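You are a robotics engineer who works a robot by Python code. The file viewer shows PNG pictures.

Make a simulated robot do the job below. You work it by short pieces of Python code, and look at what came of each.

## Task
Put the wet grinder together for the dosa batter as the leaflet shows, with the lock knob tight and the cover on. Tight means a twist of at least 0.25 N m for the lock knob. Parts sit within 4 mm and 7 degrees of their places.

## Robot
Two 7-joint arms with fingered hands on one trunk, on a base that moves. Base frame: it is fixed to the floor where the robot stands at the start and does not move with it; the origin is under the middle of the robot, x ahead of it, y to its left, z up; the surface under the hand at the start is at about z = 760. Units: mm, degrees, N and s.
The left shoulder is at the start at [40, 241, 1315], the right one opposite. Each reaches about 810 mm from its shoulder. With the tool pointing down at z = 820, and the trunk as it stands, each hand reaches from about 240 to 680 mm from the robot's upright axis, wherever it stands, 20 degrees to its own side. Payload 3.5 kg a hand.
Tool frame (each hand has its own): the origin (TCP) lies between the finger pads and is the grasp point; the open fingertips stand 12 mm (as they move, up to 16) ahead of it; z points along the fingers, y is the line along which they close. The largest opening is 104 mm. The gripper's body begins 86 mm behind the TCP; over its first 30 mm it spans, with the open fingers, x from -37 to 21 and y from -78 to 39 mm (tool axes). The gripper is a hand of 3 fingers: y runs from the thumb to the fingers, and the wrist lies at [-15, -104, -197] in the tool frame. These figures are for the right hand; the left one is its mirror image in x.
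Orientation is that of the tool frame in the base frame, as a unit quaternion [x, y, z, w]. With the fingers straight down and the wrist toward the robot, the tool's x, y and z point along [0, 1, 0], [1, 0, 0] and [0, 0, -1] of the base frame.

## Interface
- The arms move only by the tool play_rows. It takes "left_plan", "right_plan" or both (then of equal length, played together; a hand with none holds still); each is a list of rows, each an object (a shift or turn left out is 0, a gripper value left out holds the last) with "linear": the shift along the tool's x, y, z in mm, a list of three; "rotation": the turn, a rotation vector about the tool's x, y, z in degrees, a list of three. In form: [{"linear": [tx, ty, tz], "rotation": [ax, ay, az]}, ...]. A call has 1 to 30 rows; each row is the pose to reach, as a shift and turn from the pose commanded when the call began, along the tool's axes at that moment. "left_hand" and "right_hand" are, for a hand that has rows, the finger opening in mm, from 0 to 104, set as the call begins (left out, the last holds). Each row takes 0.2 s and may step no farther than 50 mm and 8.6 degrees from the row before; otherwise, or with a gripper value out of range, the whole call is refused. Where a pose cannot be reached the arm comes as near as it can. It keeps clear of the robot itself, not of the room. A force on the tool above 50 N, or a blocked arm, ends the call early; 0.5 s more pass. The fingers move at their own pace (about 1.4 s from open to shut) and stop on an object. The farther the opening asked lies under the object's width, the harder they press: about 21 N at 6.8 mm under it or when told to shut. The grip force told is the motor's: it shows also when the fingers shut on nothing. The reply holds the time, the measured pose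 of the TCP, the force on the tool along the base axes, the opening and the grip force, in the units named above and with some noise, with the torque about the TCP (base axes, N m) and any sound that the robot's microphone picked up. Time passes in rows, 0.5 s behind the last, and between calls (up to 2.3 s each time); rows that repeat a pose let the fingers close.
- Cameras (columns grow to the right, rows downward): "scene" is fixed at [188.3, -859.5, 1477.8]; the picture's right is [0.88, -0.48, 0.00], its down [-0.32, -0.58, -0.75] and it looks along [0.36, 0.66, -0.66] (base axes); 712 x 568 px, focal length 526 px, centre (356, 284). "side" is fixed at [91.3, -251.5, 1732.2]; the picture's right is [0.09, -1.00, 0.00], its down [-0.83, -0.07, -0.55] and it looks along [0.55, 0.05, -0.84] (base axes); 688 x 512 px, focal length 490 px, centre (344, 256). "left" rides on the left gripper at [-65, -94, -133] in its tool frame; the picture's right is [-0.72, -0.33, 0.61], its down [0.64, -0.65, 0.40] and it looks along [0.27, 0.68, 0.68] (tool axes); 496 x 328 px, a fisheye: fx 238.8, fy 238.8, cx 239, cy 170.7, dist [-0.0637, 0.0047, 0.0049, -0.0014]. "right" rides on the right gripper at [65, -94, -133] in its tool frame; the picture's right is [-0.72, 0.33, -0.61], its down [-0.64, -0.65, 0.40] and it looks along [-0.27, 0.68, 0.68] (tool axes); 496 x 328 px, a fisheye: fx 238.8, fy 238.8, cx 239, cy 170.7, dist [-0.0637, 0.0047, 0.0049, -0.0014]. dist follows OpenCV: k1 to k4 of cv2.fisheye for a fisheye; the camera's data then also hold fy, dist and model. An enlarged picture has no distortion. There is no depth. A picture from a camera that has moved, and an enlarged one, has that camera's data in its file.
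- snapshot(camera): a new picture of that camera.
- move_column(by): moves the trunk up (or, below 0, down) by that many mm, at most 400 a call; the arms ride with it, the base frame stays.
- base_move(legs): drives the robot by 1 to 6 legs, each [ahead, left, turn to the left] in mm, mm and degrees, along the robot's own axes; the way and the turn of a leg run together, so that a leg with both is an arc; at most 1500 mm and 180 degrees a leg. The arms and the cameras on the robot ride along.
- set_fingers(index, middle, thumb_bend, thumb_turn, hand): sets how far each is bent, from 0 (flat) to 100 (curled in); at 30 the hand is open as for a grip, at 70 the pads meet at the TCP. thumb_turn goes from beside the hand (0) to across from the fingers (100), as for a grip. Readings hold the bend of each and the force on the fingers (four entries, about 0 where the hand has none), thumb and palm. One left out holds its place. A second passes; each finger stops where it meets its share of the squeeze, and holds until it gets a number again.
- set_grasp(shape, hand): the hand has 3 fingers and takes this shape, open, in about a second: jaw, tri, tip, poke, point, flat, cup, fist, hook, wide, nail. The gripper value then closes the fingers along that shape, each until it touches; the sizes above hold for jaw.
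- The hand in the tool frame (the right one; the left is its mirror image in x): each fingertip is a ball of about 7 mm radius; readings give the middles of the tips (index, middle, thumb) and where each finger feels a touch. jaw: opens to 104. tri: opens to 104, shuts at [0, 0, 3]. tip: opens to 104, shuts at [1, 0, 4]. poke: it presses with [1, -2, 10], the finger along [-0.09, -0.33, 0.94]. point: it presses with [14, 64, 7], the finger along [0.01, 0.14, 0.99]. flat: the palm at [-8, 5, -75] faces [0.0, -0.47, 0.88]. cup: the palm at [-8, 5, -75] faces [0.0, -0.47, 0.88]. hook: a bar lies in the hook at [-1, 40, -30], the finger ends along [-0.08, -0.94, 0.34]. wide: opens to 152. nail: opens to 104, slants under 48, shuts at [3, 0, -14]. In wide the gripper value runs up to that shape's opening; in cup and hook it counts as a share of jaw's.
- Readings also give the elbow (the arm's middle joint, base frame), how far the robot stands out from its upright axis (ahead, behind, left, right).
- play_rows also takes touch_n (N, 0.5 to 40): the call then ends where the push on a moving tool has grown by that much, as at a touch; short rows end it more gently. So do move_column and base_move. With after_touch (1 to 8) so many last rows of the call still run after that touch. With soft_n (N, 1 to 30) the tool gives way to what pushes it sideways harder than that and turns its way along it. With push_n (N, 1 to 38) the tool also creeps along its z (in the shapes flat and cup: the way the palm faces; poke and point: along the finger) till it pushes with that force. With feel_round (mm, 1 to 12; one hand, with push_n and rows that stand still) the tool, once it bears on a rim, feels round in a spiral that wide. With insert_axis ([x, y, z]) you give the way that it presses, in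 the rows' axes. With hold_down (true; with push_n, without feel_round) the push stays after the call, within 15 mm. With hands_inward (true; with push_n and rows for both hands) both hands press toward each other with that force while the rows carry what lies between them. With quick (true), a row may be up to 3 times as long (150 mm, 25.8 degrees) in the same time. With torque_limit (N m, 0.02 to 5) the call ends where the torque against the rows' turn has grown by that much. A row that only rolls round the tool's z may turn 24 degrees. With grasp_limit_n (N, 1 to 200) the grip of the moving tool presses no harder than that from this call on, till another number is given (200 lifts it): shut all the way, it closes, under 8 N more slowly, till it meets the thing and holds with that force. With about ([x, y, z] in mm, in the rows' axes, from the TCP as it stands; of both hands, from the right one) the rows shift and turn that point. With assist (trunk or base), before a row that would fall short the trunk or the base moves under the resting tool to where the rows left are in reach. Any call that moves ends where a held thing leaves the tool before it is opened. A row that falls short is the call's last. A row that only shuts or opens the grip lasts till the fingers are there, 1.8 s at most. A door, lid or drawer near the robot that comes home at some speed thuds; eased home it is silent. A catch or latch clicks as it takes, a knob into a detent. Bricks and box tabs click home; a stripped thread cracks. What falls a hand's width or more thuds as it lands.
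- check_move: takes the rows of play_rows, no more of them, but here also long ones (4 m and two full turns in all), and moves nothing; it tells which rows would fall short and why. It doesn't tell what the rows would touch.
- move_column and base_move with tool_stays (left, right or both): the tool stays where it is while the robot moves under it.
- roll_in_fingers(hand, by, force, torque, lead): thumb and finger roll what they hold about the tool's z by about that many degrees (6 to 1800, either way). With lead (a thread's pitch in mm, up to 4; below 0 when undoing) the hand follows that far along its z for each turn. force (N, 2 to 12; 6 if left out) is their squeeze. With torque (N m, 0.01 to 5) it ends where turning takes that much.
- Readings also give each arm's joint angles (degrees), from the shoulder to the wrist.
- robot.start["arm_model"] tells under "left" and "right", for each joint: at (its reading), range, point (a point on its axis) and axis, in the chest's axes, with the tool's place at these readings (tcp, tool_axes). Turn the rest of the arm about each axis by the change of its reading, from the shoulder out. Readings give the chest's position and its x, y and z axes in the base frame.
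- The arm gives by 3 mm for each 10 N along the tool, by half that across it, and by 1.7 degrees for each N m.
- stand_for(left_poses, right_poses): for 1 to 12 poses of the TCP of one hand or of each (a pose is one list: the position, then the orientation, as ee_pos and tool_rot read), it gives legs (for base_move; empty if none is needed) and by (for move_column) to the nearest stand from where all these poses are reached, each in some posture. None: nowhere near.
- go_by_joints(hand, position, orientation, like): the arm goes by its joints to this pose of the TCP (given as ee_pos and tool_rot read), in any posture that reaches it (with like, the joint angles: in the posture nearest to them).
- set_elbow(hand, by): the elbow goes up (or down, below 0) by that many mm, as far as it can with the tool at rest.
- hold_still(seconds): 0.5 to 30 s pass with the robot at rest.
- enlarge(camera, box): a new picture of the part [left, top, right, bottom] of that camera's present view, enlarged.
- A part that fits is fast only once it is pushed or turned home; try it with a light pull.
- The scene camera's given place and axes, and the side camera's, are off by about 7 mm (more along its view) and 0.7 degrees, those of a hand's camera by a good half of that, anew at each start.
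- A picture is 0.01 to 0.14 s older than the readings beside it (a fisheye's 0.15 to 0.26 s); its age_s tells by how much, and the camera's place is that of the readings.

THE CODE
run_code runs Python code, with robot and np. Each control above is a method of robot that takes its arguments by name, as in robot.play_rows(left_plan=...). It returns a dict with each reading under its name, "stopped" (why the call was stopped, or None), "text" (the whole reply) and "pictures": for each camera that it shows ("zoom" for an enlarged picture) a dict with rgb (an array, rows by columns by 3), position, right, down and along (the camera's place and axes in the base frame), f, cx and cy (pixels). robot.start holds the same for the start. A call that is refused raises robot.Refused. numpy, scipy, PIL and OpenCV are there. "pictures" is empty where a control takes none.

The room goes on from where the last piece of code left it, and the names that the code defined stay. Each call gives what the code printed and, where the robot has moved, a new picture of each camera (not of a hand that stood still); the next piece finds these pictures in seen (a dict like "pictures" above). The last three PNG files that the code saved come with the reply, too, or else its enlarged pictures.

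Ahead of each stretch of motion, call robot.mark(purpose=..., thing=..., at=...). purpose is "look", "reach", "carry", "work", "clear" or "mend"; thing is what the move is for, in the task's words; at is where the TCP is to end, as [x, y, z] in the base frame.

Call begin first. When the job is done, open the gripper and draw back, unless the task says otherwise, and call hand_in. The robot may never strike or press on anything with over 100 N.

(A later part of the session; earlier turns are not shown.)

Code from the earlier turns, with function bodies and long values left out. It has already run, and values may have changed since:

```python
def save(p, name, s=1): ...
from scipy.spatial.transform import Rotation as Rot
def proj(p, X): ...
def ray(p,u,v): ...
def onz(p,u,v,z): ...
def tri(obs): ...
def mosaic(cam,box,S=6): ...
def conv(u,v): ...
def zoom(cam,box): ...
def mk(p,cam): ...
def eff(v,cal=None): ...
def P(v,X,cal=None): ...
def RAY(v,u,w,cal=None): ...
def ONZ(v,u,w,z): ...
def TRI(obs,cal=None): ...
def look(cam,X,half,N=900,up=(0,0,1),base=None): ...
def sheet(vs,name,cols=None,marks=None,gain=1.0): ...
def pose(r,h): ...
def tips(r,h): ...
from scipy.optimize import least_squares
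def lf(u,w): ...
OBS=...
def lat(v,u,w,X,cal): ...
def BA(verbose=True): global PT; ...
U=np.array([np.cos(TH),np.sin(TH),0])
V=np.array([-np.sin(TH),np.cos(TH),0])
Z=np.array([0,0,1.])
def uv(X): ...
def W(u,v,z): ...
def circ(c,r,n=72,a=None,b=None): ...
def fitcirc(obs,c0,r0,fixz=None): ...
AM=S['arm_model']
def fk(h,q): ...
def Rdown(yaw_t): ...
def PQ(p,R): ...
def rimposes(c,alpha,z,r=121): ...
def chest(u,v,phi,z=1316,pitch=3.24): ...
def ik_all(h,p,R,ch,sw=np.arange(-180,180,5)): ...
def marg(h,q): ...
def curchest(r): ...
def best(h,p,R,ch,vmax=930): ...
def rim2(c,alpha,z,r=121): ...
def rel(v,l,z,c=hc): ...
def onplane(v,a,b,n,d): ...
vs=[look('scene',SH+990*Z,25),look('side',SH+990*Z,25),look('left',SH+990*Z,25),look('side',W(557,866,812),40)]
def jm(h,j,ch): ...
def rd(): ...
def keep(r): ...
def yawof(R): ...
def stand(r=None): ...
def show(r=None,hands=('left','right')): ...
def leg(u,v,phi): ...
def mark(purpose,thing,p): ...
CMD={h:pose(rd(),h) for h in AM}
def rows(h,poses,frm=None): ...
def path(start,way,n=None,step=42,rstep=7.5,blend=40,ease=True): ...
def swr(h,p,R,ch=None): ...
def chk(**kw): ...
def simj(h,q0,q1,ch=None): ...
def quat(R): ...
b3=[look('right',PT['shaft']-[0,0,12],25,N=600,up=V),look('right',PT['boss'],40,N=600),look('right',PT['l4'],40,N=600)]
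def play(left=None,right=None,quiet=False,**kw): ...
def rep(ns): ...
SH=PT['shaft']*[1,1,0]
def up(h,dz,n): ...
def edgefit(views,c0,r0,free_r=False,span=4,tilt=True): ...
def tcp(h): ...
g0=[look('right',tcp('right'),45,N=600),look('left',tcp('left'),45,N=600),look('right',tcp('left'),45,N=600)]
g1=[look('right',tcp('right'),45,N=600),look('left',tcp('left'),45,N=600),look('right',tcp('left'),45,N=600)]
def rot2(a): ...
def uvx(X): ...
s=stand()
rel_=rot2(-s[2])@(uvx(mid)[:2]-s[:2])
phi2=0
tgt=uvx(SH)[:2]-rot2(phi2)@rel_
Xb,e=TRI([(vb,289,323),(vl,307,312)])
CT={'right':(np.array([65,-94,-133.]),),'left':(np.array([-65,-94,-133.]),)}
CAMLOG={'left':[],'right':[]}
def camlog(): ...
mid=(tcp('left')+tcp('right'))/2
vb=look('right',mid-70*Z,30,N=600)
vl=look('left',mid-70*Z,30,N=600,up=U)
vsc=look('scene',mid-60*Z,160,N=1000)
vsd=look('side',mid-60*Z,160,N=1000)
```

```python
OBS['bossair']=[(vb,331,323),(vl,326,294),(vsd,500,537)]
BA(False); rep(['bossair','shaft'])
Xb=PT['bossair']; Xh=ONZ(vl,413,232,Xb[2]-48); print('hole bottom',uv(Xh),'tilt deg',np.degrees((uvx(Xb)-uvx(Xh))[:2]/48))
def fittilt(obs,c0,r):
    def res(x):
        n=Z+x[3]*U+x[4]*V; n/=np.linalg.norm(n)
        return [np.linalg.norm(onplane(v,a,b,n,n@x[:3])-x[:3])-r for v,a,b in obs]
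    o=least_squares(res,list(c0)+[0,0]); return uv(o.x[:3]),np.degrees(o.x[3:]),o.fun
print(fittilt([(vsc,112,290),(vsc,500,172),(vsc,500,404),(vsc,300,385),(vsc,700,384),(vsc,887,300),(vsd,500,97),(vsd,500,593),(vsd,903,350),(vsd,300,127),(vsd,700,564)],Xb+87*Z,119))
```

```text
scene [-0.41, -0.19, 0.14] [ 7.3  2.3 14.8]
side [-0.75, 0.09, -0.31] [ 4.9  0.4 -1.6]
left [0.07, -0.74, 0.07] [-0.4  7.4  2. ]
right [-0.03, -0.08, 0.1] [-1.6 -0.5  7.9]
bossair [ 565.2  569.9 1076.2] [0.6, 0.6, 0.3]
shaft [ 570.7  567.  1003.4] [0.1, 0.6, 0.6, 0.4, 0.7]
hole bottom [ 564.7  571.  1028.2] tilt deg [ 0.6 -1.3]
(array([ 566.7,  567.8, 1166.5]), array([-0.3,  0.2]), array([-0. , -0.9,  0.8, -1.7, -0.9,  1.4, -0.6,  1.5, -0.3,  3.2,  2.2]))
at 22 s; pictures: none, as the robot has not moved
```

```python
def both(offs,**kw):
    return play(left=[(CMD['left'][0]+o,CMD['left'][1]) for o in offs],right=[(CMD['right'][0]+o,CMD['right'][1]) for o in offs],**kw)
def sync(hs=('left','right')):
    for h in hs:
        v=mk(robot.snapshot(camera=h)['pictures'][h],h); p,R=pose(rd(),h)
        Rc=Rot.from_matrix([x[1] for x in CAMLOG[h]]).mean().as_matrix(); R2=v['Rn']@Rc.T
        CMD[h]=(v['pos']-R2@CT[h][0],R2)
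sync(); print([uv(CMD[h][0]) for h in AM])
d=W(5.6,-3.4,0)
both([d*.5-4*Z,d-10*Z,d-16*Z,d-22*Z,d-28*Z,d-34*Z,d-40*Z,d-45*Z],touch_n=6); camlog()
mid=(tcp('left')+tcp('right'))/2
vb=look('right',mid-70*Z,30,N=600); vl=look('left',mid-70*Z,30,N=600,up=U); vsd=look('side',mid-70*Z,30,N=600)
sheet([vb,vl,vsd],'a.png',gain=1.3,marks=[np.array([SH+(Xb[2]-45)*Z]),PT['shaft']])
```

```text
[array([ 682. ,  604.9, 1148.6]), array([ 448.9,  538.9, 1150.2])]
t 24.6 stopped: None | stand [ 62.5 420.6   0.4] chest z 1552.0 pitch 0.2 chest uv [ 67.3 422.4]
  left [ 686.2  600.3 1105.3] yaw 15.7 zaxis [-0.1  0. ] F [ -0.6  -0.9 -13.7] T [0.04, 0.04, 0.03] w 0.1 g 21.2 q [46, 2, -30, 42, -2, -54, 42] elb [ 316.  659. 1360.]
  right [ 455.   535.9 1105.7] yaw 15.7 zaxis [ 0.1 -0.1] F [  1.8  -0.3 -13.8] T [-0.01, -0.13, 0.01] w 0.0 g 21.3 q [36, -3, -76, 80, 2, -74, 63] elb [ 269.  227. 1314.]
  >> left joints allow a turn about the tool's z of: [40.0, -20.0] | right joints allow a turn about the tool's z of: [20.0, -110.0]
at 25 s; pictures: scene, right, left, side, a.png
```

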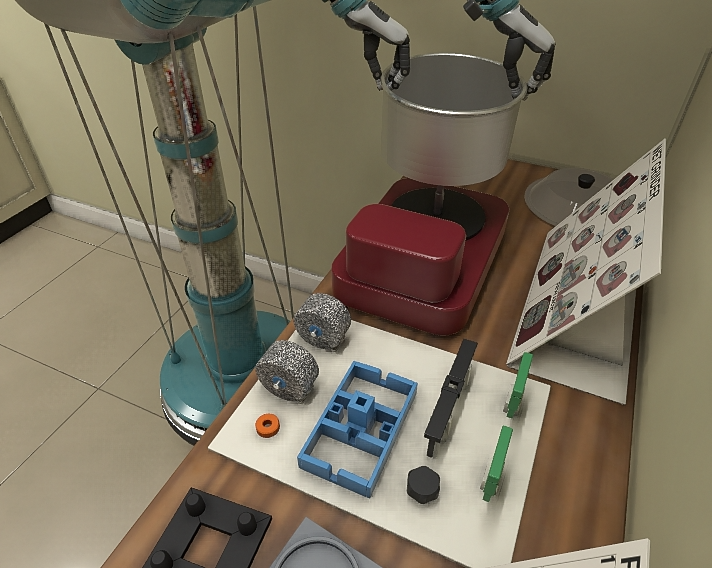

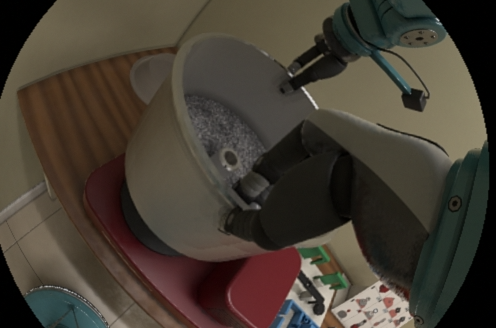

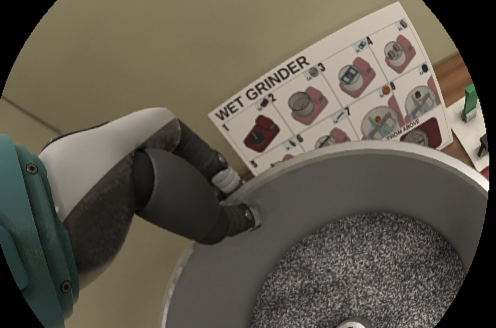

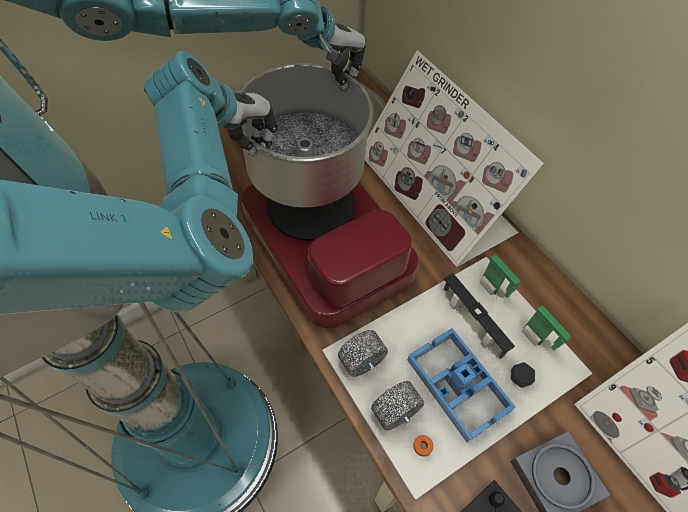

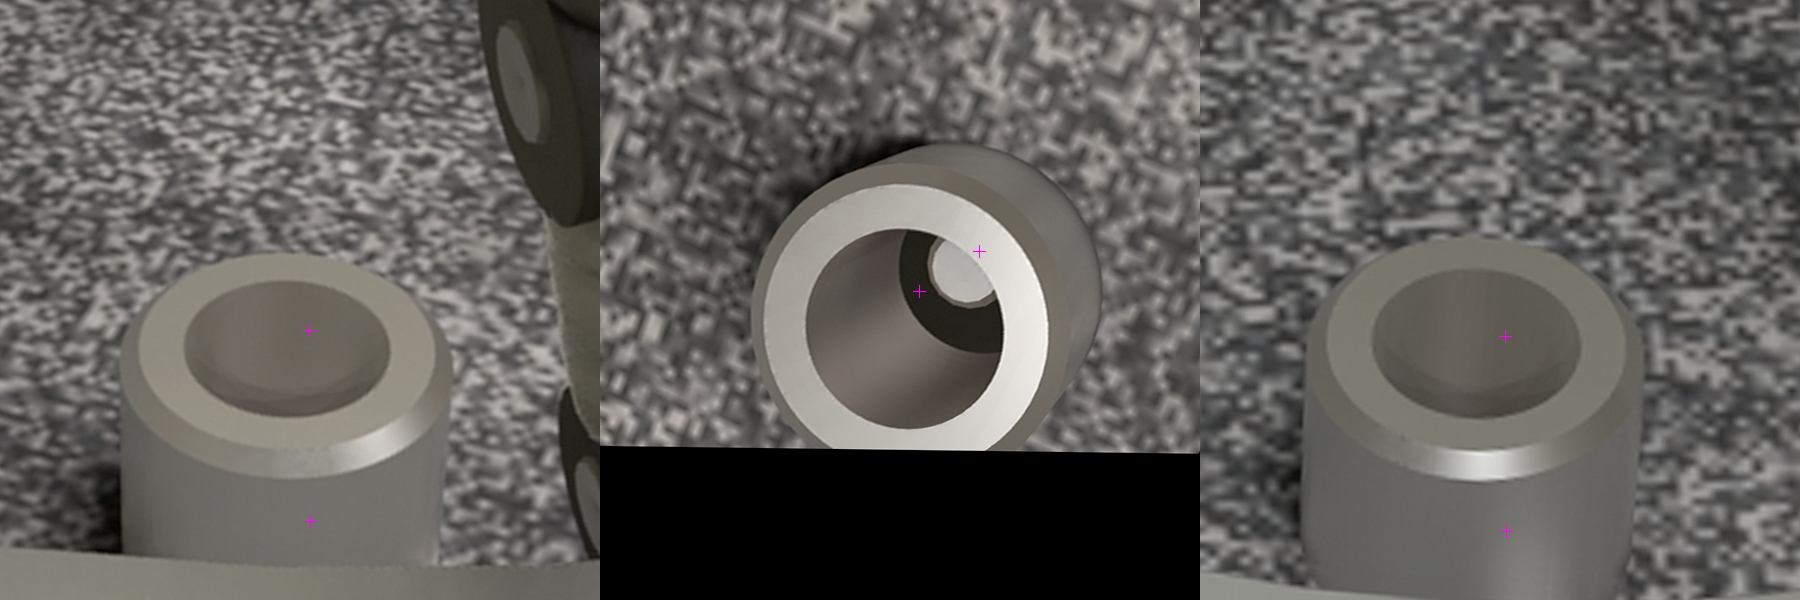

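```python
OBS['bossair2']=[(vb,287,348),(vl,305,329),(vsd,276,343)]; OBS['shaft'].append((vl,367,267))
BA(False); rep(['bossair2','shaft'])
d=W(2.6,-1.2,0)
r=both([d-2*Z,d-7*Z,d-12*Z,d-18*Z],touch_n=6)
if not r['stopped']:
    show(keep(robot.move_column(by=-130,touch_n=8))); camlog(); sync()
mid=(tcp('left')+tcp('right'))/2
vb=look('right',mid-70*Z,30,N=600); vl=look('left',mid-70*Z,30,N=600,up=U); vsd=look('scene',SH+860*Z,150,N=600)
sheet([vb,vl,vsd],'a.png',gain=1.3)
```

```text
scene [-0.42, -0.18, 0.14] [ 7.3  2.3 14.8]
side [-0.76, 0.11, -0.3] [ 4.5  0.2 -1.4]
left [0.08, -0.75, 0.09] [-0.   6.9  2.8]
right [-0.02, -0.08, 0.12] [-1.7 -0.4  8. ]
bossair2 [ 568.1  568.7 1030.4] [0.9, 0.5, 0.3]
shaft [ 570.8  567.2 1003.4] [0.1, 0.7, 0.8, 0.5, 0.5, 1.4]
t 25.9 stopped: None | stand [ 62.5 420.6   0.4] chest z 1552.2 pitch 0.2 chest uv [ 67.6 422.4]
  left [ 688.5  599.9 1088.4] yaw 15.7 zaxis [0. 0.] F [  1.6   0.5 -14.6] T [0.03, -0.04, 0.07] w 0.1 g 21.3 q [48, 0, -30, 34, -3, -49, 44] elb [ 323.  650. 1368.]
  right [ 459.   533.9 1085.3] yaw 15.7 zaxis [ 0.1 -0.1] F [ -2.7  -1.6 -14. ] T [0.05, -0.15, 0.01] w 0.0 g 21.0 q [40, -3, -83, 76, 5, -70, 70] elb [ 284.  224. 1326.]
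  >> left joints allow a turn about the tool's z of: [30.0, -10.0] | right joints allow a turn about the tool's z of: [20.0, -60.0]
t 33.8 stopped: the force on the tool changed by as much as was asked; the commanded pose is now the measured one | stand [ 62.5 420.6   0.4] chest z 1428.8 pitch 1.1 chest uv [ 71.7 421.8]
  left [688.7 599.2 967. ] yaw 15.7 zaxis [-0.1  0. ] F [  0.9   0.2 -12.1] T [0.01, 0.0, 0.02] w 0.1 g 21.2 q [45, -3, -17, 39, -12, -51, 37] elb [ 316.  640. 1233.]
  right [456.5 534.1 964.8] yaw 15.5 zaxis [ 0.1 -0.1] F [ -0.6   0.3 -12.6] T [-0.03, -0.14, 0.03] w 0.0 g 21.4 q [44, -2, -87, 78, 8, -71, 73] elb [ 296.  222. 1210.]
  >> stopped: the force on the tool changed by as much as was asked; the commanded pose is now the measured one
at 34 s; pictures: scene, right, left, side, a.png
```

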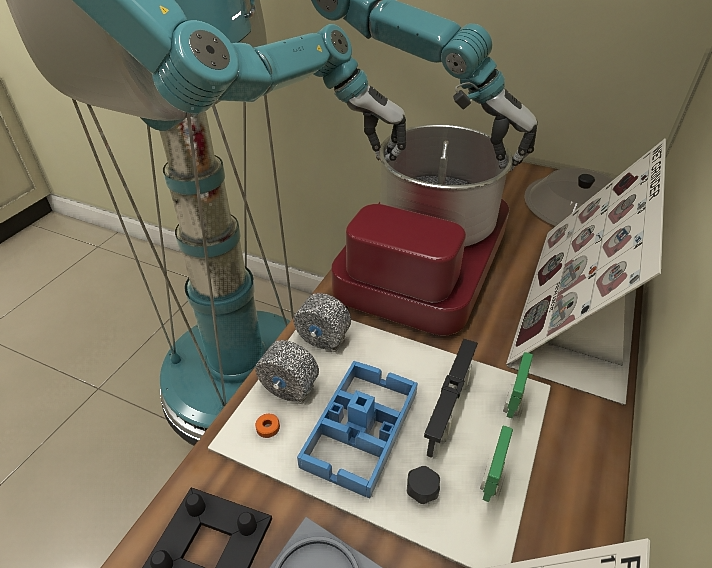

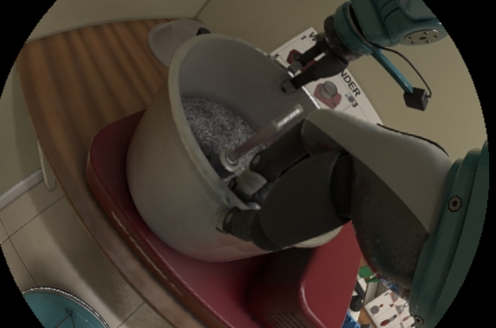

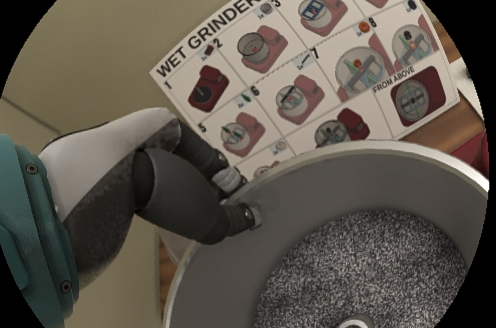

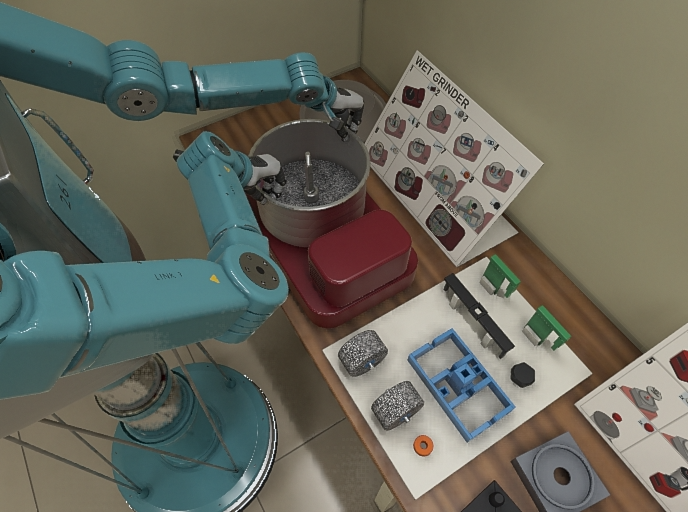

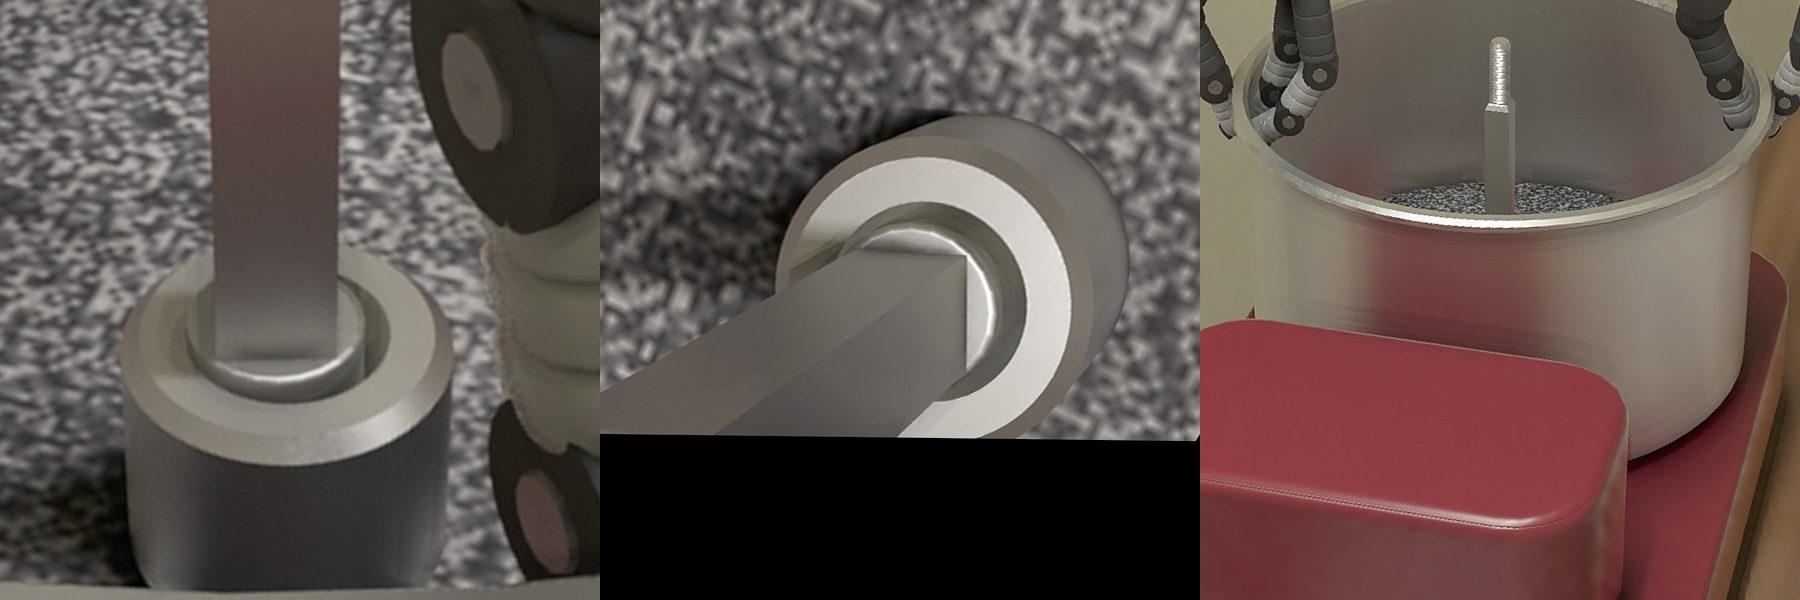

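```python
def chest2(u,v,phi,z):
    pt=3.1*((1620-z)/300)**2; R=Rot.from_euler('ZY',[phi-53.3,pt],degrees=True).as_matrix()
    return W(u,v,z)+(3+5.5*pt)*np.array([*R[:2,0]/np.linalg.norm(R[:2,0]),0]),R
js=['holder0','holder+','stL+','stR+','w1far','w2near','bar','washer','knob']; print(js)
for ru in (160,185):
  for rv in (470,510,550):
    for ph in (0,10,20):
      for cz in (1180,1240):
        ch=chest2(ru,rv,ph,cz); m=[jm('right',j,ch) for j in js]
        if min(m)>=3: print((ru,rv,ph,cz),m,'cover',int(best('left',W(840,862,822),Rdown(5),ch,9999)[0]))
```

```text
['holder0', 'holder+', 'stL+', 'stR+', 'w1far', 'w2near', 'bar', 'washer', 'knob']
(160, 470, 20, 1180) [22, 26, 12, 19, 8, 14, 21, 21, 22] cover -1
(160, 470, 20, 1240) [23, 28, 21, 21, 11, 17, 23, 24, 23] cover -1
(160, 510, 10, 1180) [23, 31, 21, 26, 5, 19, 23, 23, 23] cover -1
(160, 510, 10, 1240) [25, 34, 29, 27, 7, 21, 24, 25, 25] cover -1
(160, 510, 20, 1180) [14, 21, 18, 16, 10, 9, 14, 13, 14] cover -1
(160, 510, 20, 1240) [16, 23, 26, 17, 14, 12, 15, 16, 16] cover -1
(160, 550, 10, 1180) [16, 27, 27, 23, 11, 14, 15, 15, 16] cover -1
(160, 550, 20, 1180) [7, 17, 24, 13, 12, 4, 6, 6, 7] cover -1
(160, 550, 20, 1240) [8, 19, 25, 15, 15, 7, 8, 9, 8] cover -1
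(185, 470, 20, 1180) [19, 21, 8, 14, 10, 10, 19, 19, 19] cover -1
(185, 470, 20, 1240) [21, 23, 17, 16, 12, 13, 20, 21, 20] cover -1
(185, 510, 10, 1180) [20, 26, 17, 20, 7, 14, 19, 19, 19] cover 36
(185, 510, 10, 1240) [21, 28, 25, 22, 8, 17, 21, 22, 21] cover -1
(185, 510, 20, 1180) [11, 16, 14, 10, 10, 4, 10, 10, 11] cover -1
(185, 510, 20, 1240) [12, 18, 22, 12, 15, 7, 12, 13, 12] cover -1
(185, 550, 0, 1180) [21, 32, 27, 27, 4, 19, 20, 20, 21] cover 62
(185, 550, 10, 1180) [12, 22, 23, 17, 12, 9, 12, 12, 12] cover 41
(185, 550, 10, 1240) [14, 24, 31, 19, 15, 12, 13, 14, 14] cover -1
at 34 s; pictures: none, as the robot has not moved
```

```python
both([-2*Z,-3.5*Z,-3.5*Z])
ST3=(185,540,7); DZ3=-210
def pre(u,v,z,yaw):
    s=stand(); q=s[:2]+rot2(s[2]-ST3[2])@(np.array([u,v])-ST3[:2]); return W(q[0],q[1],z-DZ3),Rdown(yaw+s[2]-ST3[2])
tR=pre(615,70,950,0); tL=pre(610,845,1060,-20); print(uv(tR[0]),uv(tL[0]))
pr=path(CMD['right'],[(CMD['right'][0]+110*Z,CMD['right'][1]),(W(470,300,1110),None),tR],blend=55)
pl_=path(CMD['left'],[(CMD['left'][0]+110*Z,CMD['left'][1]),tL],n=len(pr),blend=55)
print(len(pr)); chk(left=pl_,right=pr)
```

```text
t 34.9 stopped: None | stand [ 62.5 420.6   0.4] chest z 1430.8 pitch 1.0 chest uv [ 71.5 421.4]
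  left [687.8 599.5 967.2] yaw 15.7 zaxis [ 0.1 -0. ] F [-0.7  1.8 -3.7] T [-0.02, 0.0, 0.03] w 0.1 g 20.4 q [46, -2, -20, 37, -10, -50, 39] elb [ 318.  642. 1238.]
  right [457.  534.3 964.3] yaw 15.5 zaxis [ 0.2 -0.2] F [ 2.9 -1.2 -4.7] T [-0.06, -0.2, -0.18] w 0.0 g 21.1 q [44, -2, -87, 77, 7, -71, 73] elb [ 295.  226. 1213.]
  >> left joints allow a turn about the tool's z of: [40.0, -20.0] | right joints allow a turn about the tool's z of: [30.0, -60.0]
[ 435.6  -95.7 1160. ] [ 519.7  674.8 1270. ]
19
every row is in reach
at 35 s; pictures: scene, side
```

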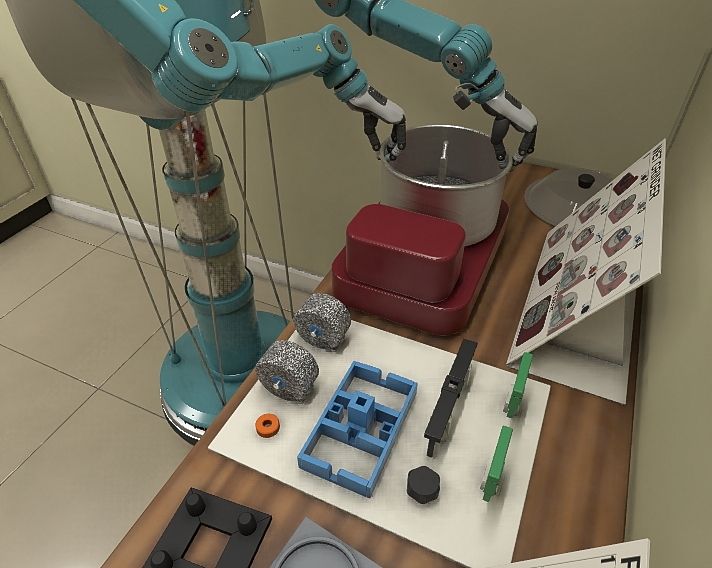

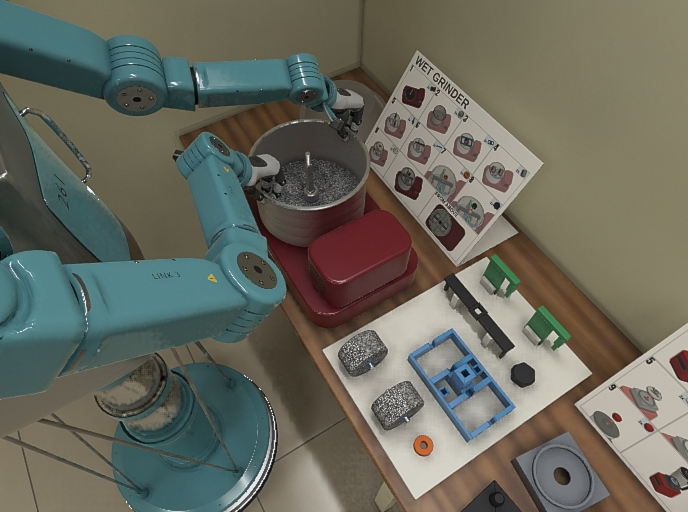

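```python
mark('clear','drum',tR[0])
play(left=[CMD['left']]*4+pl_,right=[CMD['right']]*4+pr,left_hand=46,right_hand=52); camlog()
print(rd()['stands out'])
s=stand(); e=uvx(rd()['left_elbow']); print('left elbow after drive',np.array(ST3[:2])+rot2(ST3[2]-s[2])@(e[:2]-s[:2]))
```

```text
t 43.4 stopped: None | stand [ 62.5 420.6   0.4] chest z 1431.6 pitch 1.0 chest uv [ 69.8 421.1]
  left [ 521.9  678.1 1266.9] yaw -26.5 zaxis [0.2 0. ] F [-0.   0.5  0.8] T [-0.01, -0.0, 0.01] w 45.7 g 0.0 q [43, 40, -15, 116, 57, -99, 10] elb [ 265.  850. 1271.]
  right [ 440.   -93.9 1157.6] yaw -6.4 zaxis [0.1 0.5] F [-0.2  0.7 -0.9] T [0.0, 0.02, -0.04] w 51.6 g 0.1 q [41, 102, -63, 111, 72, -32, 31] elb [  78. -119. 1469.]
  >> left joints allow a turn about the tool's z of: [180.0, -170.0] | right joints allow a turn about the tool's z of: [150.0, 0.0]
[528.0, 240.0, 504.0, 605.0]
left elbow after drive [336.8 989.4]
at 43 s; pictures: scene, right, left, side
```

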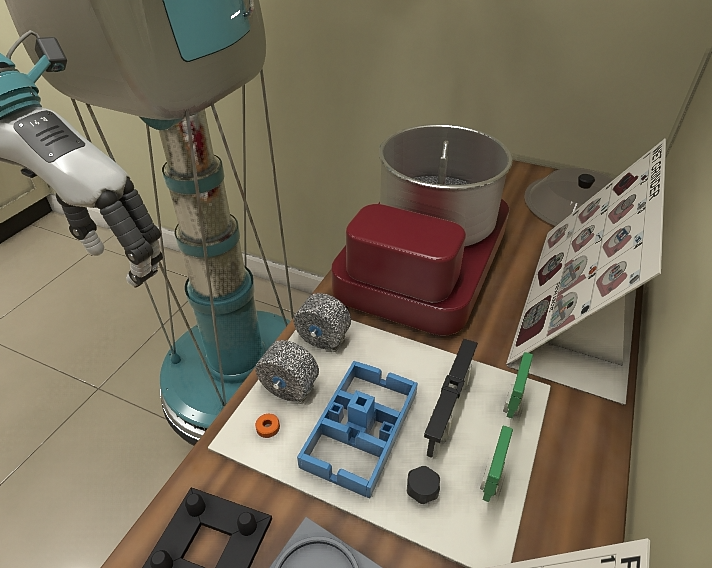

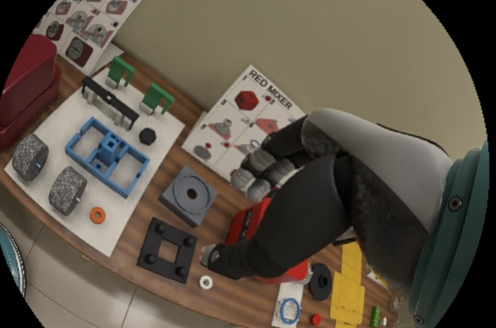

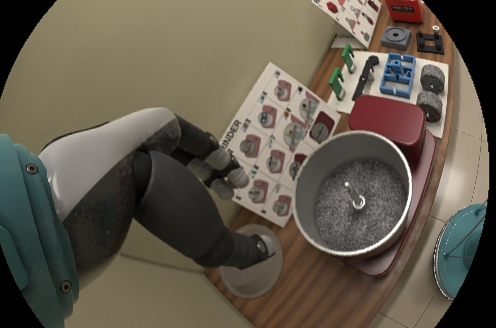

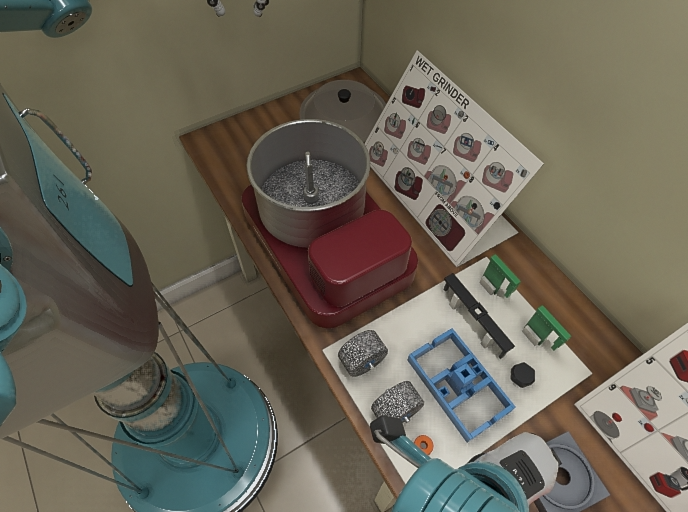

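```python
sync(); s=stand()
def after(e): e=uvx(e); return np.array(ST3[:2])+rot2(ST3[2]-s[2])@(e[:2]-s[:2])
for h in AM:
    print(h,uv(CMD[h][0]))
    o=ik_all(h,*CMD[h],curchest(rd()))
    for x in o:
        if x[0]%10==0 and -30<=x[0]<=120 and abs(x[5])<125: print(x[0],x[1:8].round(),uv(x[8:]).round(),after(x[8:]).round())
m1=[look('left',PT['shaft']-50*Z,70,N=600),look('right',PT['hub'],30,N=600),look('right',PT['barhole'],30,N=600),look('right',PT['washer'],30,N=600),look('right',PT['knob'],40,N=600),look('right',PT['ax2'],30,N=600)]
sheet(m1,'a.png',3,gain=1.3,marks=[PT[n] for n in ['shaft','hub','barhole','washer','knob','ax2']])
```

```text
left [ 520.5  678.2 1267.4]
20.0 [  40.   24.   -2.  116.   44. -113.   -1.] [ 281.  786. 1234.] [360. 928.]
30.0 [  40.   32.   -8.  116.   51. -106.    5.] [ 272.  821. 1251.] [347. 962.]
40.0 [ 43.  40. -15. 116.  57. -99.  10.] [ 262.  853. 1274.] [334. 992.]
50.0 [ 46.  48. -24. 116.  62. -91.  15.] [ 254.  880. 1302.] [ 322. 1018.]
60.0 [ 53.  55. -35. 116.  67. -83.  19.] [ 246.  902. 1335.] [ 312. 1039.]
70.0 [ 63.  61. -49. 116.  71. -75.  22.] [ 239.  918. 1372.] [ 303. 1054.]
80.0 [ 79.  66. -69. 116.  75. -67.  24.] [ 233.  927. 1410.] [ 296. 1062.]
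90.0 [ 99.  67. -93. 116.  79. -58.  27.] [ 229.  929. 1450.] [ 292. 1064.]
100.0 [ 119.   65. -117.  116.   83.  -50.   28.] [ 226.  925. 1490.] [ 289. 1060.]
110.0 [ 133.   60. -135.  116.   87.  -41.   30.] [ 225.  914. 1529.] [ 289. 1049.]
40.0 [  43.   40.  -15.  116. -123.   99. -170.] [ 262.  853. 1274.] [334. 992.]
50.0 [  46.   48.  -24.  116. -118.   91. -165.] [ 254.  880. 1302.] [ 322. 1018.]
60.0 [  53.   55.  -35.  116. -113.   83. -161.] [ 246.  902. 1335.] [ 312. 1039.]
70.0 [  63.   61.  -49.  116. -109.   75. -158.] [ 239.  918. 1372.] [ 303. 1054.]
80.0 [  79.   66.  -69.  116. -105.   67. -156.] [ 233.  927. 1410.] [ 296. 1062.]
90.0 [  99.   67.  -93.  116. -101.   58. -153.] [ 229.  929. 1450.] [ 292. 1064.]
100.0 [ 119.   65. -117.  116.  -97.   50. -152.] [ 226.  925. 1490.] [ 289. 1060.]
110.0 [ 133.   60. -135.  116.  -93.   41. -150.] [ 225.  914. 1529.] [ 289. 1049.]
100.0 [-61. 115.  63. 116.  83. -50.  28.] [ 226.  925. 1490.] [ 289. 1060.]
110.0 [-47. 120.  45. 116.  87. -41.  30.] [ 225.  914. 1529.] [ 289. 1049.]
120.0 [-38. 127.  31. 116.  91. -32.  30.] [ 225.  896. 1565.] [ 292. 1031.]
100.0 [ -61.  115.   63.  116.  -97.   50. -152.] [ 226.  925. 1490.] [ 289. 1060.]
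110.0 [ -47.  120.   45.  116.  -93.   41. -150.] [ 225.  914. 1529.] [ 289. 1049.]
120.0 [ -38.  127.   31.  116.  -89.   32. -150.] [ 225.  896. 1565.] [ 292. 1031.]
right [ 439.2  -94.7 1157.9]
-30.0 [  37.    6.   61.  111.    1. -112.  -54.] [ 281.  128. 1200.] [435. 274.]
-20.0 [  31.   10.   55.  111.   10. -111.  -45.] [ 252.  107. 1185.] [409. 250.]
-10.0 [  24.   15.   51.  111.   18. -109.  -36.] [ 222.   84. 1176.] [383. 224.]
0.0 [  18.   20.   46.  111.   26. -106.  -28.] [ 193.   59. 1173.] [356. 196.]
10.0 [  12.   26.   43.  111.   33. -102.  -21.] [ 164.   34. 1176.] [331. 167.]
20.0 [  6.  32.  39. 111.  40. -97. -14.] [ 138.    8. 1187.] [307. 138.]
30.0 [  0.  38.  37. 111.  45. -91.  -7.] [ 113.  -18. 1203.] [286. 111.]
40.0 [ -6.  44.  35. 111.  50. -85.  -2.] [  93.  -41. 1225.] [268.  84.]
50.0 [-13.  51.  33. 111.  55. -78.   4.] [  76.  -63. 1252.] [254.  61.]
60.0 [-20.  57.  33. 111.  59. -71.   8.] [  64.  -82. 1284.] [244.  41.]
70.0 [-29.  64.  35. 111.  62. -63.  13.] [  56.  -98. 1318.] [238.  24.]
80.0 [-42.  70.  40. 111.  65. -56.  17.] [  54. -110. 1355.] [238.  12.]
90.0 [-62.  76.  54. 111.  68. -48.  22.] [  57. -118. 1392.] [241.   5.]
60.0 [ -20.   57.   33.  111. -121.   71. -172.] [  64.  -82. 1284.] [244.  41.]
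70.0 [ -29.   64.   35.  111. -118.   63. -167.] [  56.  -98. 1318.] [238.  24.]
80.0 [ -42.   70.   40.  111. -115.   56. -163.] [  54. -110. 1355.] [238.  12.]
90.0 [ -62.   76.   54.  111. -112.   48. -158.] [  57. -118. 1392.] [241.   5.]
50.0 [ 167.  129. -147.  111.   55.  -78.    4.] [  76.  -63. 1252.] [254.  61.]
60.0 [ 160.  123. -147.  111.   59.  -71.    8.] [  64.  -82. 1284.] [244.  41.]
70.0 [ 151.  116. -145.  111.   62.  -63.   13.] [  56.  -98. 1318.] [238.  24.]
80.0 [ 138.  110. -140.  111.   65.  -56.   17.] [  54. -110. 1355.] [238.  12.]
90.0 [ 118.  104. -126.  111.   68.  -48.   22.] [  57. -118. 1392.] [241.   5.]
100.0 [ 84. 101. -99. 111.  70. -40.  26.] [  65. -121. 1430.] [250.   2.]
110.0 [ 44. 102. -66. 111.  72. -32.  31.] [  78. -120. 1466.] [262.   5.]
120.0 [ 17. 107. -46. 111.  72. -24.  36.] [  95. -114. 1500.] [279.  12.]
60.0 [ 160.  123. -147.  111. -121.   71. -172.] [  64.  -82. 1284.] [244.  41.]
70.0 [ 151.  116. -145.  111. -118.   63. -167.] [  56.  -98. 1318.] [238.  24.]
80.0 [ 138.  110. -140.  111. -115.   56. -163.] [  54. -110. 1355.] [238.  12.]
90.0 [ 118.  104. -126.  111. -112.   48. -158.] [  57. -118. 1392.] [241.   5.]
100.0 [  84.  101.  -99.  111. -110.   40. -154.] [  65. -121. 1430.] [250.   2.]
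110.0 [  44.  102.  -66.  111. -108.   32. -149.] [  78. -120. 1466.] [262.   5.]
120.0 [  17.  107.  -46.  111. -108.   24. -144.] [  95. -114. 1500.] [279.  12.]
at 43 s; pictures: a.png
```

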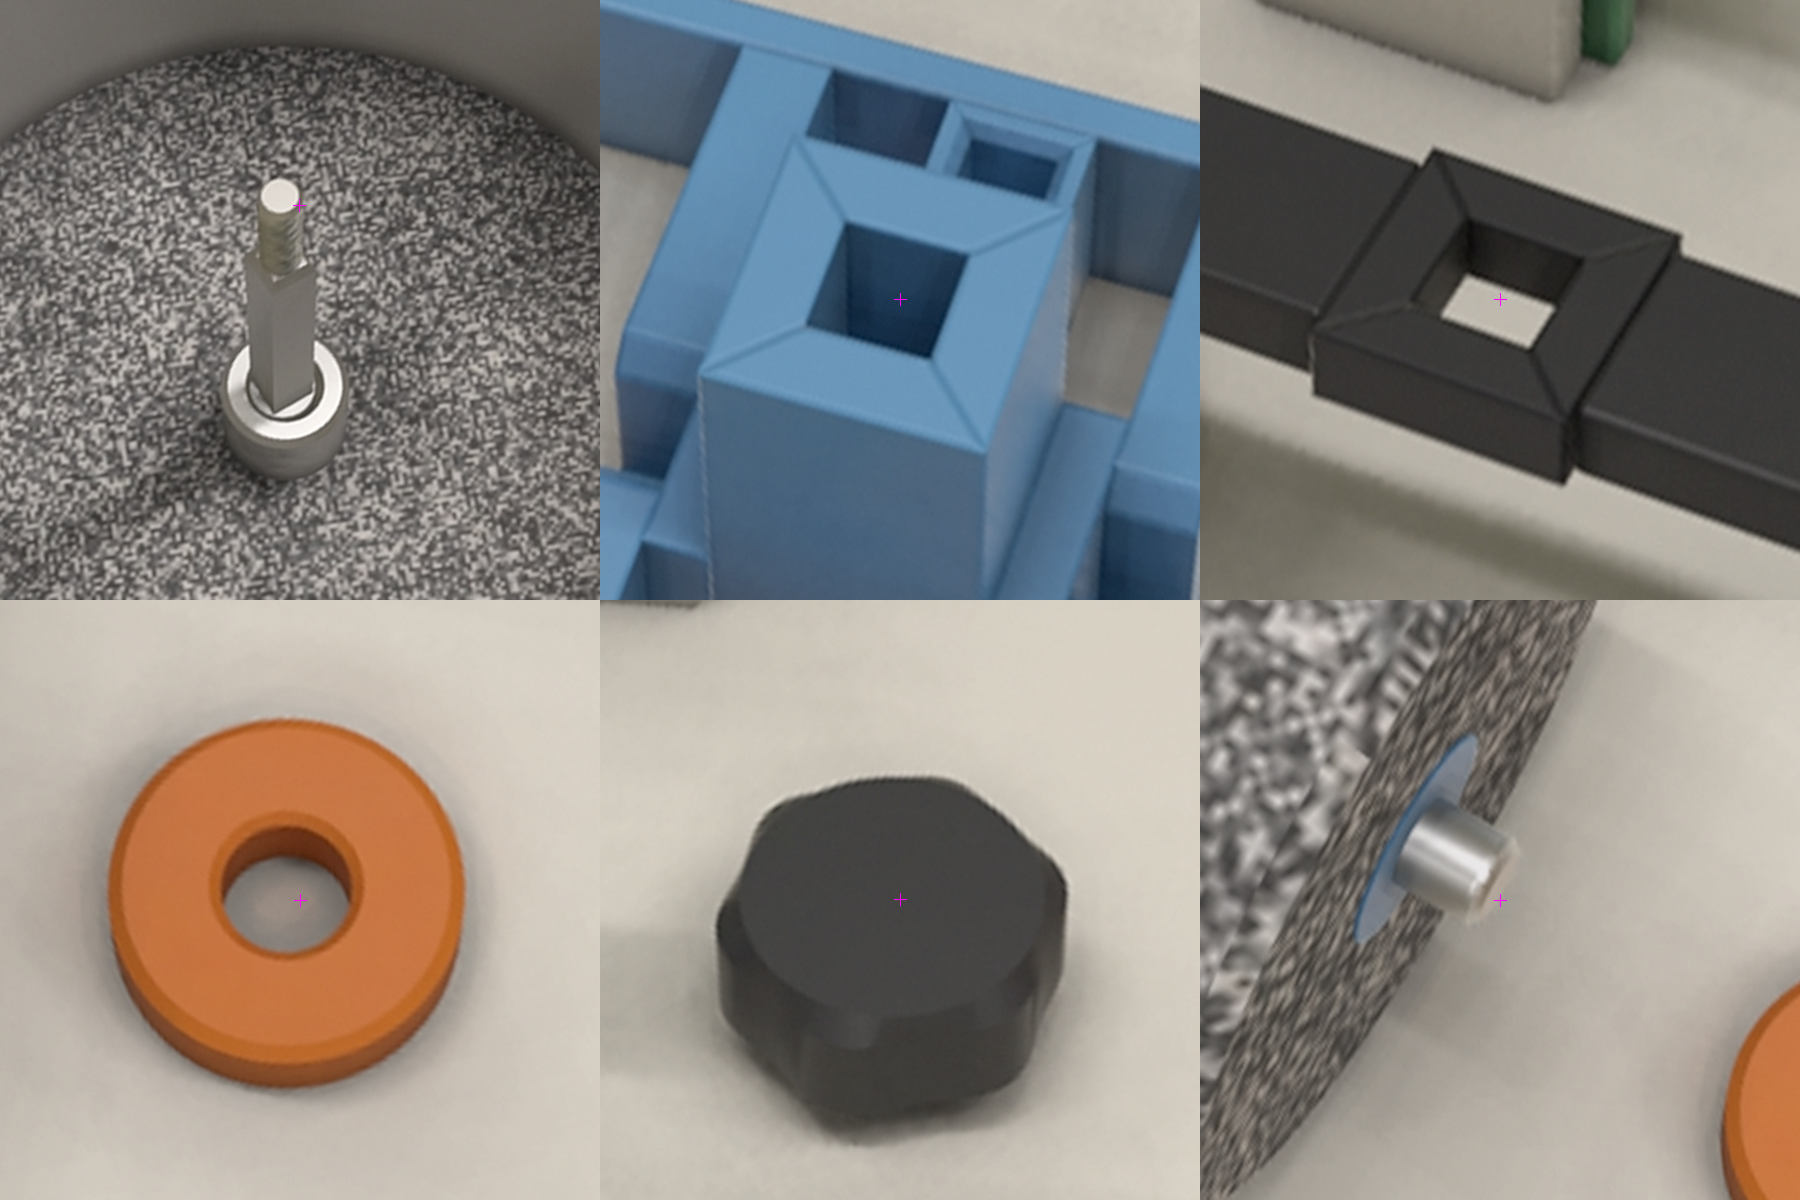

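```python
OBS['shaft'].append((m1[0],281,196)); OBS['hub'].append((m1[1],288,290)); OBS['barhole'].append((m1[2],296,283)); OBS['washer'].append((m1[3],286,283)); OBS['knob'].append((m1[4],291,297)); OBS['ax2'].append((m1[5],293,284))
OBS['sq++']=[(m1[0],277,290),(vs[0],581,727),(b3[0],264,173)]
BA(False); rep(['shaft','hub','barhole','washer','knob','ax2','boss','cknob','l4','sq++','bossair','bossair2'])
DZ3=-50
tL=pre(665,810,1140,-45); o=ik_all('left',*tL,curchest(rd())); qL=o[(o[:,0]==15)&(np.abs(o[:,5])<120)][0]; print(qL,after(qL[8:]))
simj('left',rd()['left_joint angles'],qL[1:8])
```

```text
scene [-0.44, -0.12, 0.07] [ 7.   1.7 15.1]
side [-0.72, 0.17, -0.36] [ 4.2  0.5 -1.2]
left [0.11, -0.75, 0.07] [0.1 6.2 2.4]
right [0.02, -0.01, 0.11] [-1.  -0.1  7.9]
shaft [ 571.5  566.7 1004.1] [0.2, 0.5, 0.7, 0.8, 0.5, 1.4, 3.6]
hub [620.7  64.1 839. ] [0.2, 0.1, 0.1, 0.5]
barhole [730.6 155.4 829.8] [0.1, 0.3, 0.6]
washer [491.1   6.4 783.5] [0.1, 0.6, 0.1, 0.8]
knob [738.   11.  795.1] [0.5, 0.5, 0.3]
ax2 [483.4  51.1 814.2] [0.1, 0.1, 0.5, 0.5]
boss [556.  869.6 808.3] [0.1, 0.7, 0.2, 0.7, 0.0]
cknob [840.7 860.9 836.1] [0.3, 0.2, 0.8, 1.1, 1.1, 0.7]
l4 [840.4 596.6 846.3] [0.3, 0.5, 0.7, 1.3, 0.8, 1.1, 0.3]
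sq++ [576.8 572.8 969.6] [6.6, 0.4, 0.7]
bossair [ 565.9  569.3 1076.6] [0.6, 1.2, 0.6]
bossair2 [ 568.5  568.1 1031.2] [0.9, 0.4, 0.2]
[  15.    39.8   15.6   -4.6   94.4   45.9 -102.1  -32.5  769.8  209.9 1222.5] [375.7 886.2]
code21:5: RuntimeWarning: invalid value encountered in arccos
  p,R,pt,_=fk(h,np.array(q0)*(1-t)+np.array(q1)*t); print(uv(cR@p+cp),'tilt',int(np.degrees(np.arccos(-(cR@R)[2,2]))),'elb',uv(cR@pt[3]+cp).round())
Traceback (most recent call last):
  File "code37", line 7, in <module>
    simj('left',rd()['left_joint angles'],qL[1:8])
    ~~~~^^^^^^^^^^^^^^^^^^^^^^^^^^^^^^^^^^^^^^^^^^
  File "code21", line 5, in simj
    p,R,pt,_=fk(h,np.array(q0)*(1-t)+np.array(q1)*t); print(uv(cR@p+cp),'tilt',int(np.degrees(np.arccos(-(cR@R)[2,2]))),'elb',uv(cR@pt[3]+cp).round())
                                                                               ~~~^^^^^^^^^^^^^^^^^^^^^^^^^^^^^^^^^^^^^
ValueError: cannot convert float NaN to integer
at 43 s; pictures: none, as the robot has not moved
```

```python
def simj(h,q0,q1,ch=None):
    cp,cR=ch or curchest(rd())
    for t in np.linspace(0,1,7):
        p,R,pt,_=fk(h,np.array(q0)*(1-t)+np.array(q1)*t); print(uv(cR@p+cp),'tilt',int(np.degrees(np.arccos(min(1,-(cR@R)[2,2])))),'elb',uv(cR@pt[3]+cp).round())
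OBS['sq++']=OBS['sq++'][1:]
m2=[look('left',PT[n],30,N=600) for n in ['shaft','hub','barhole','l8','l4','knob']]
print(m1[0]['pos'],m2[0]['pos'],np.degrees(Rot.from_matrix(m1[0]['Rn'].T@m2[0]['Rn']).as_rotvec()).tolist())
sheet(m2,'a.png',3,gain=1.3,marks=[PT[n] for n in ['shaft','hub','barhole','l8','l4','knob']])
simj('left',rd()['left_joint angles'],qL[1:8])
```

```text
[ 773.9   69.5 1399.9] [ 773.9   69.5 1399.9] [0.0, 0.0, 0.0]
[ 521.9  677.5 1269.1] tilt 0 elb [ 265.  851. 1274.]
[ 533.9  674.2 1260.6] tilt 0 elb [ 272.  835. 1264.]
[ 544.5  669.6 1250.1] tilt 0 elb [ 278.  818. 1254.]
[ 553.6  663.6 1237.6] tilt 0 elb [ 282.  800. 1245.]
[ 561.   655.8 1223.3] tilt 0 elb [ 286.  781. 1236.]
[ 566.7  645.9 1207.3] tilt 0 elb [ 290.  762. 1229.]
[ 570.3  633.6 1190. ] tilt 0 elb [ 292.  743. 1222.]
at 43 s; pictures: a.png
```

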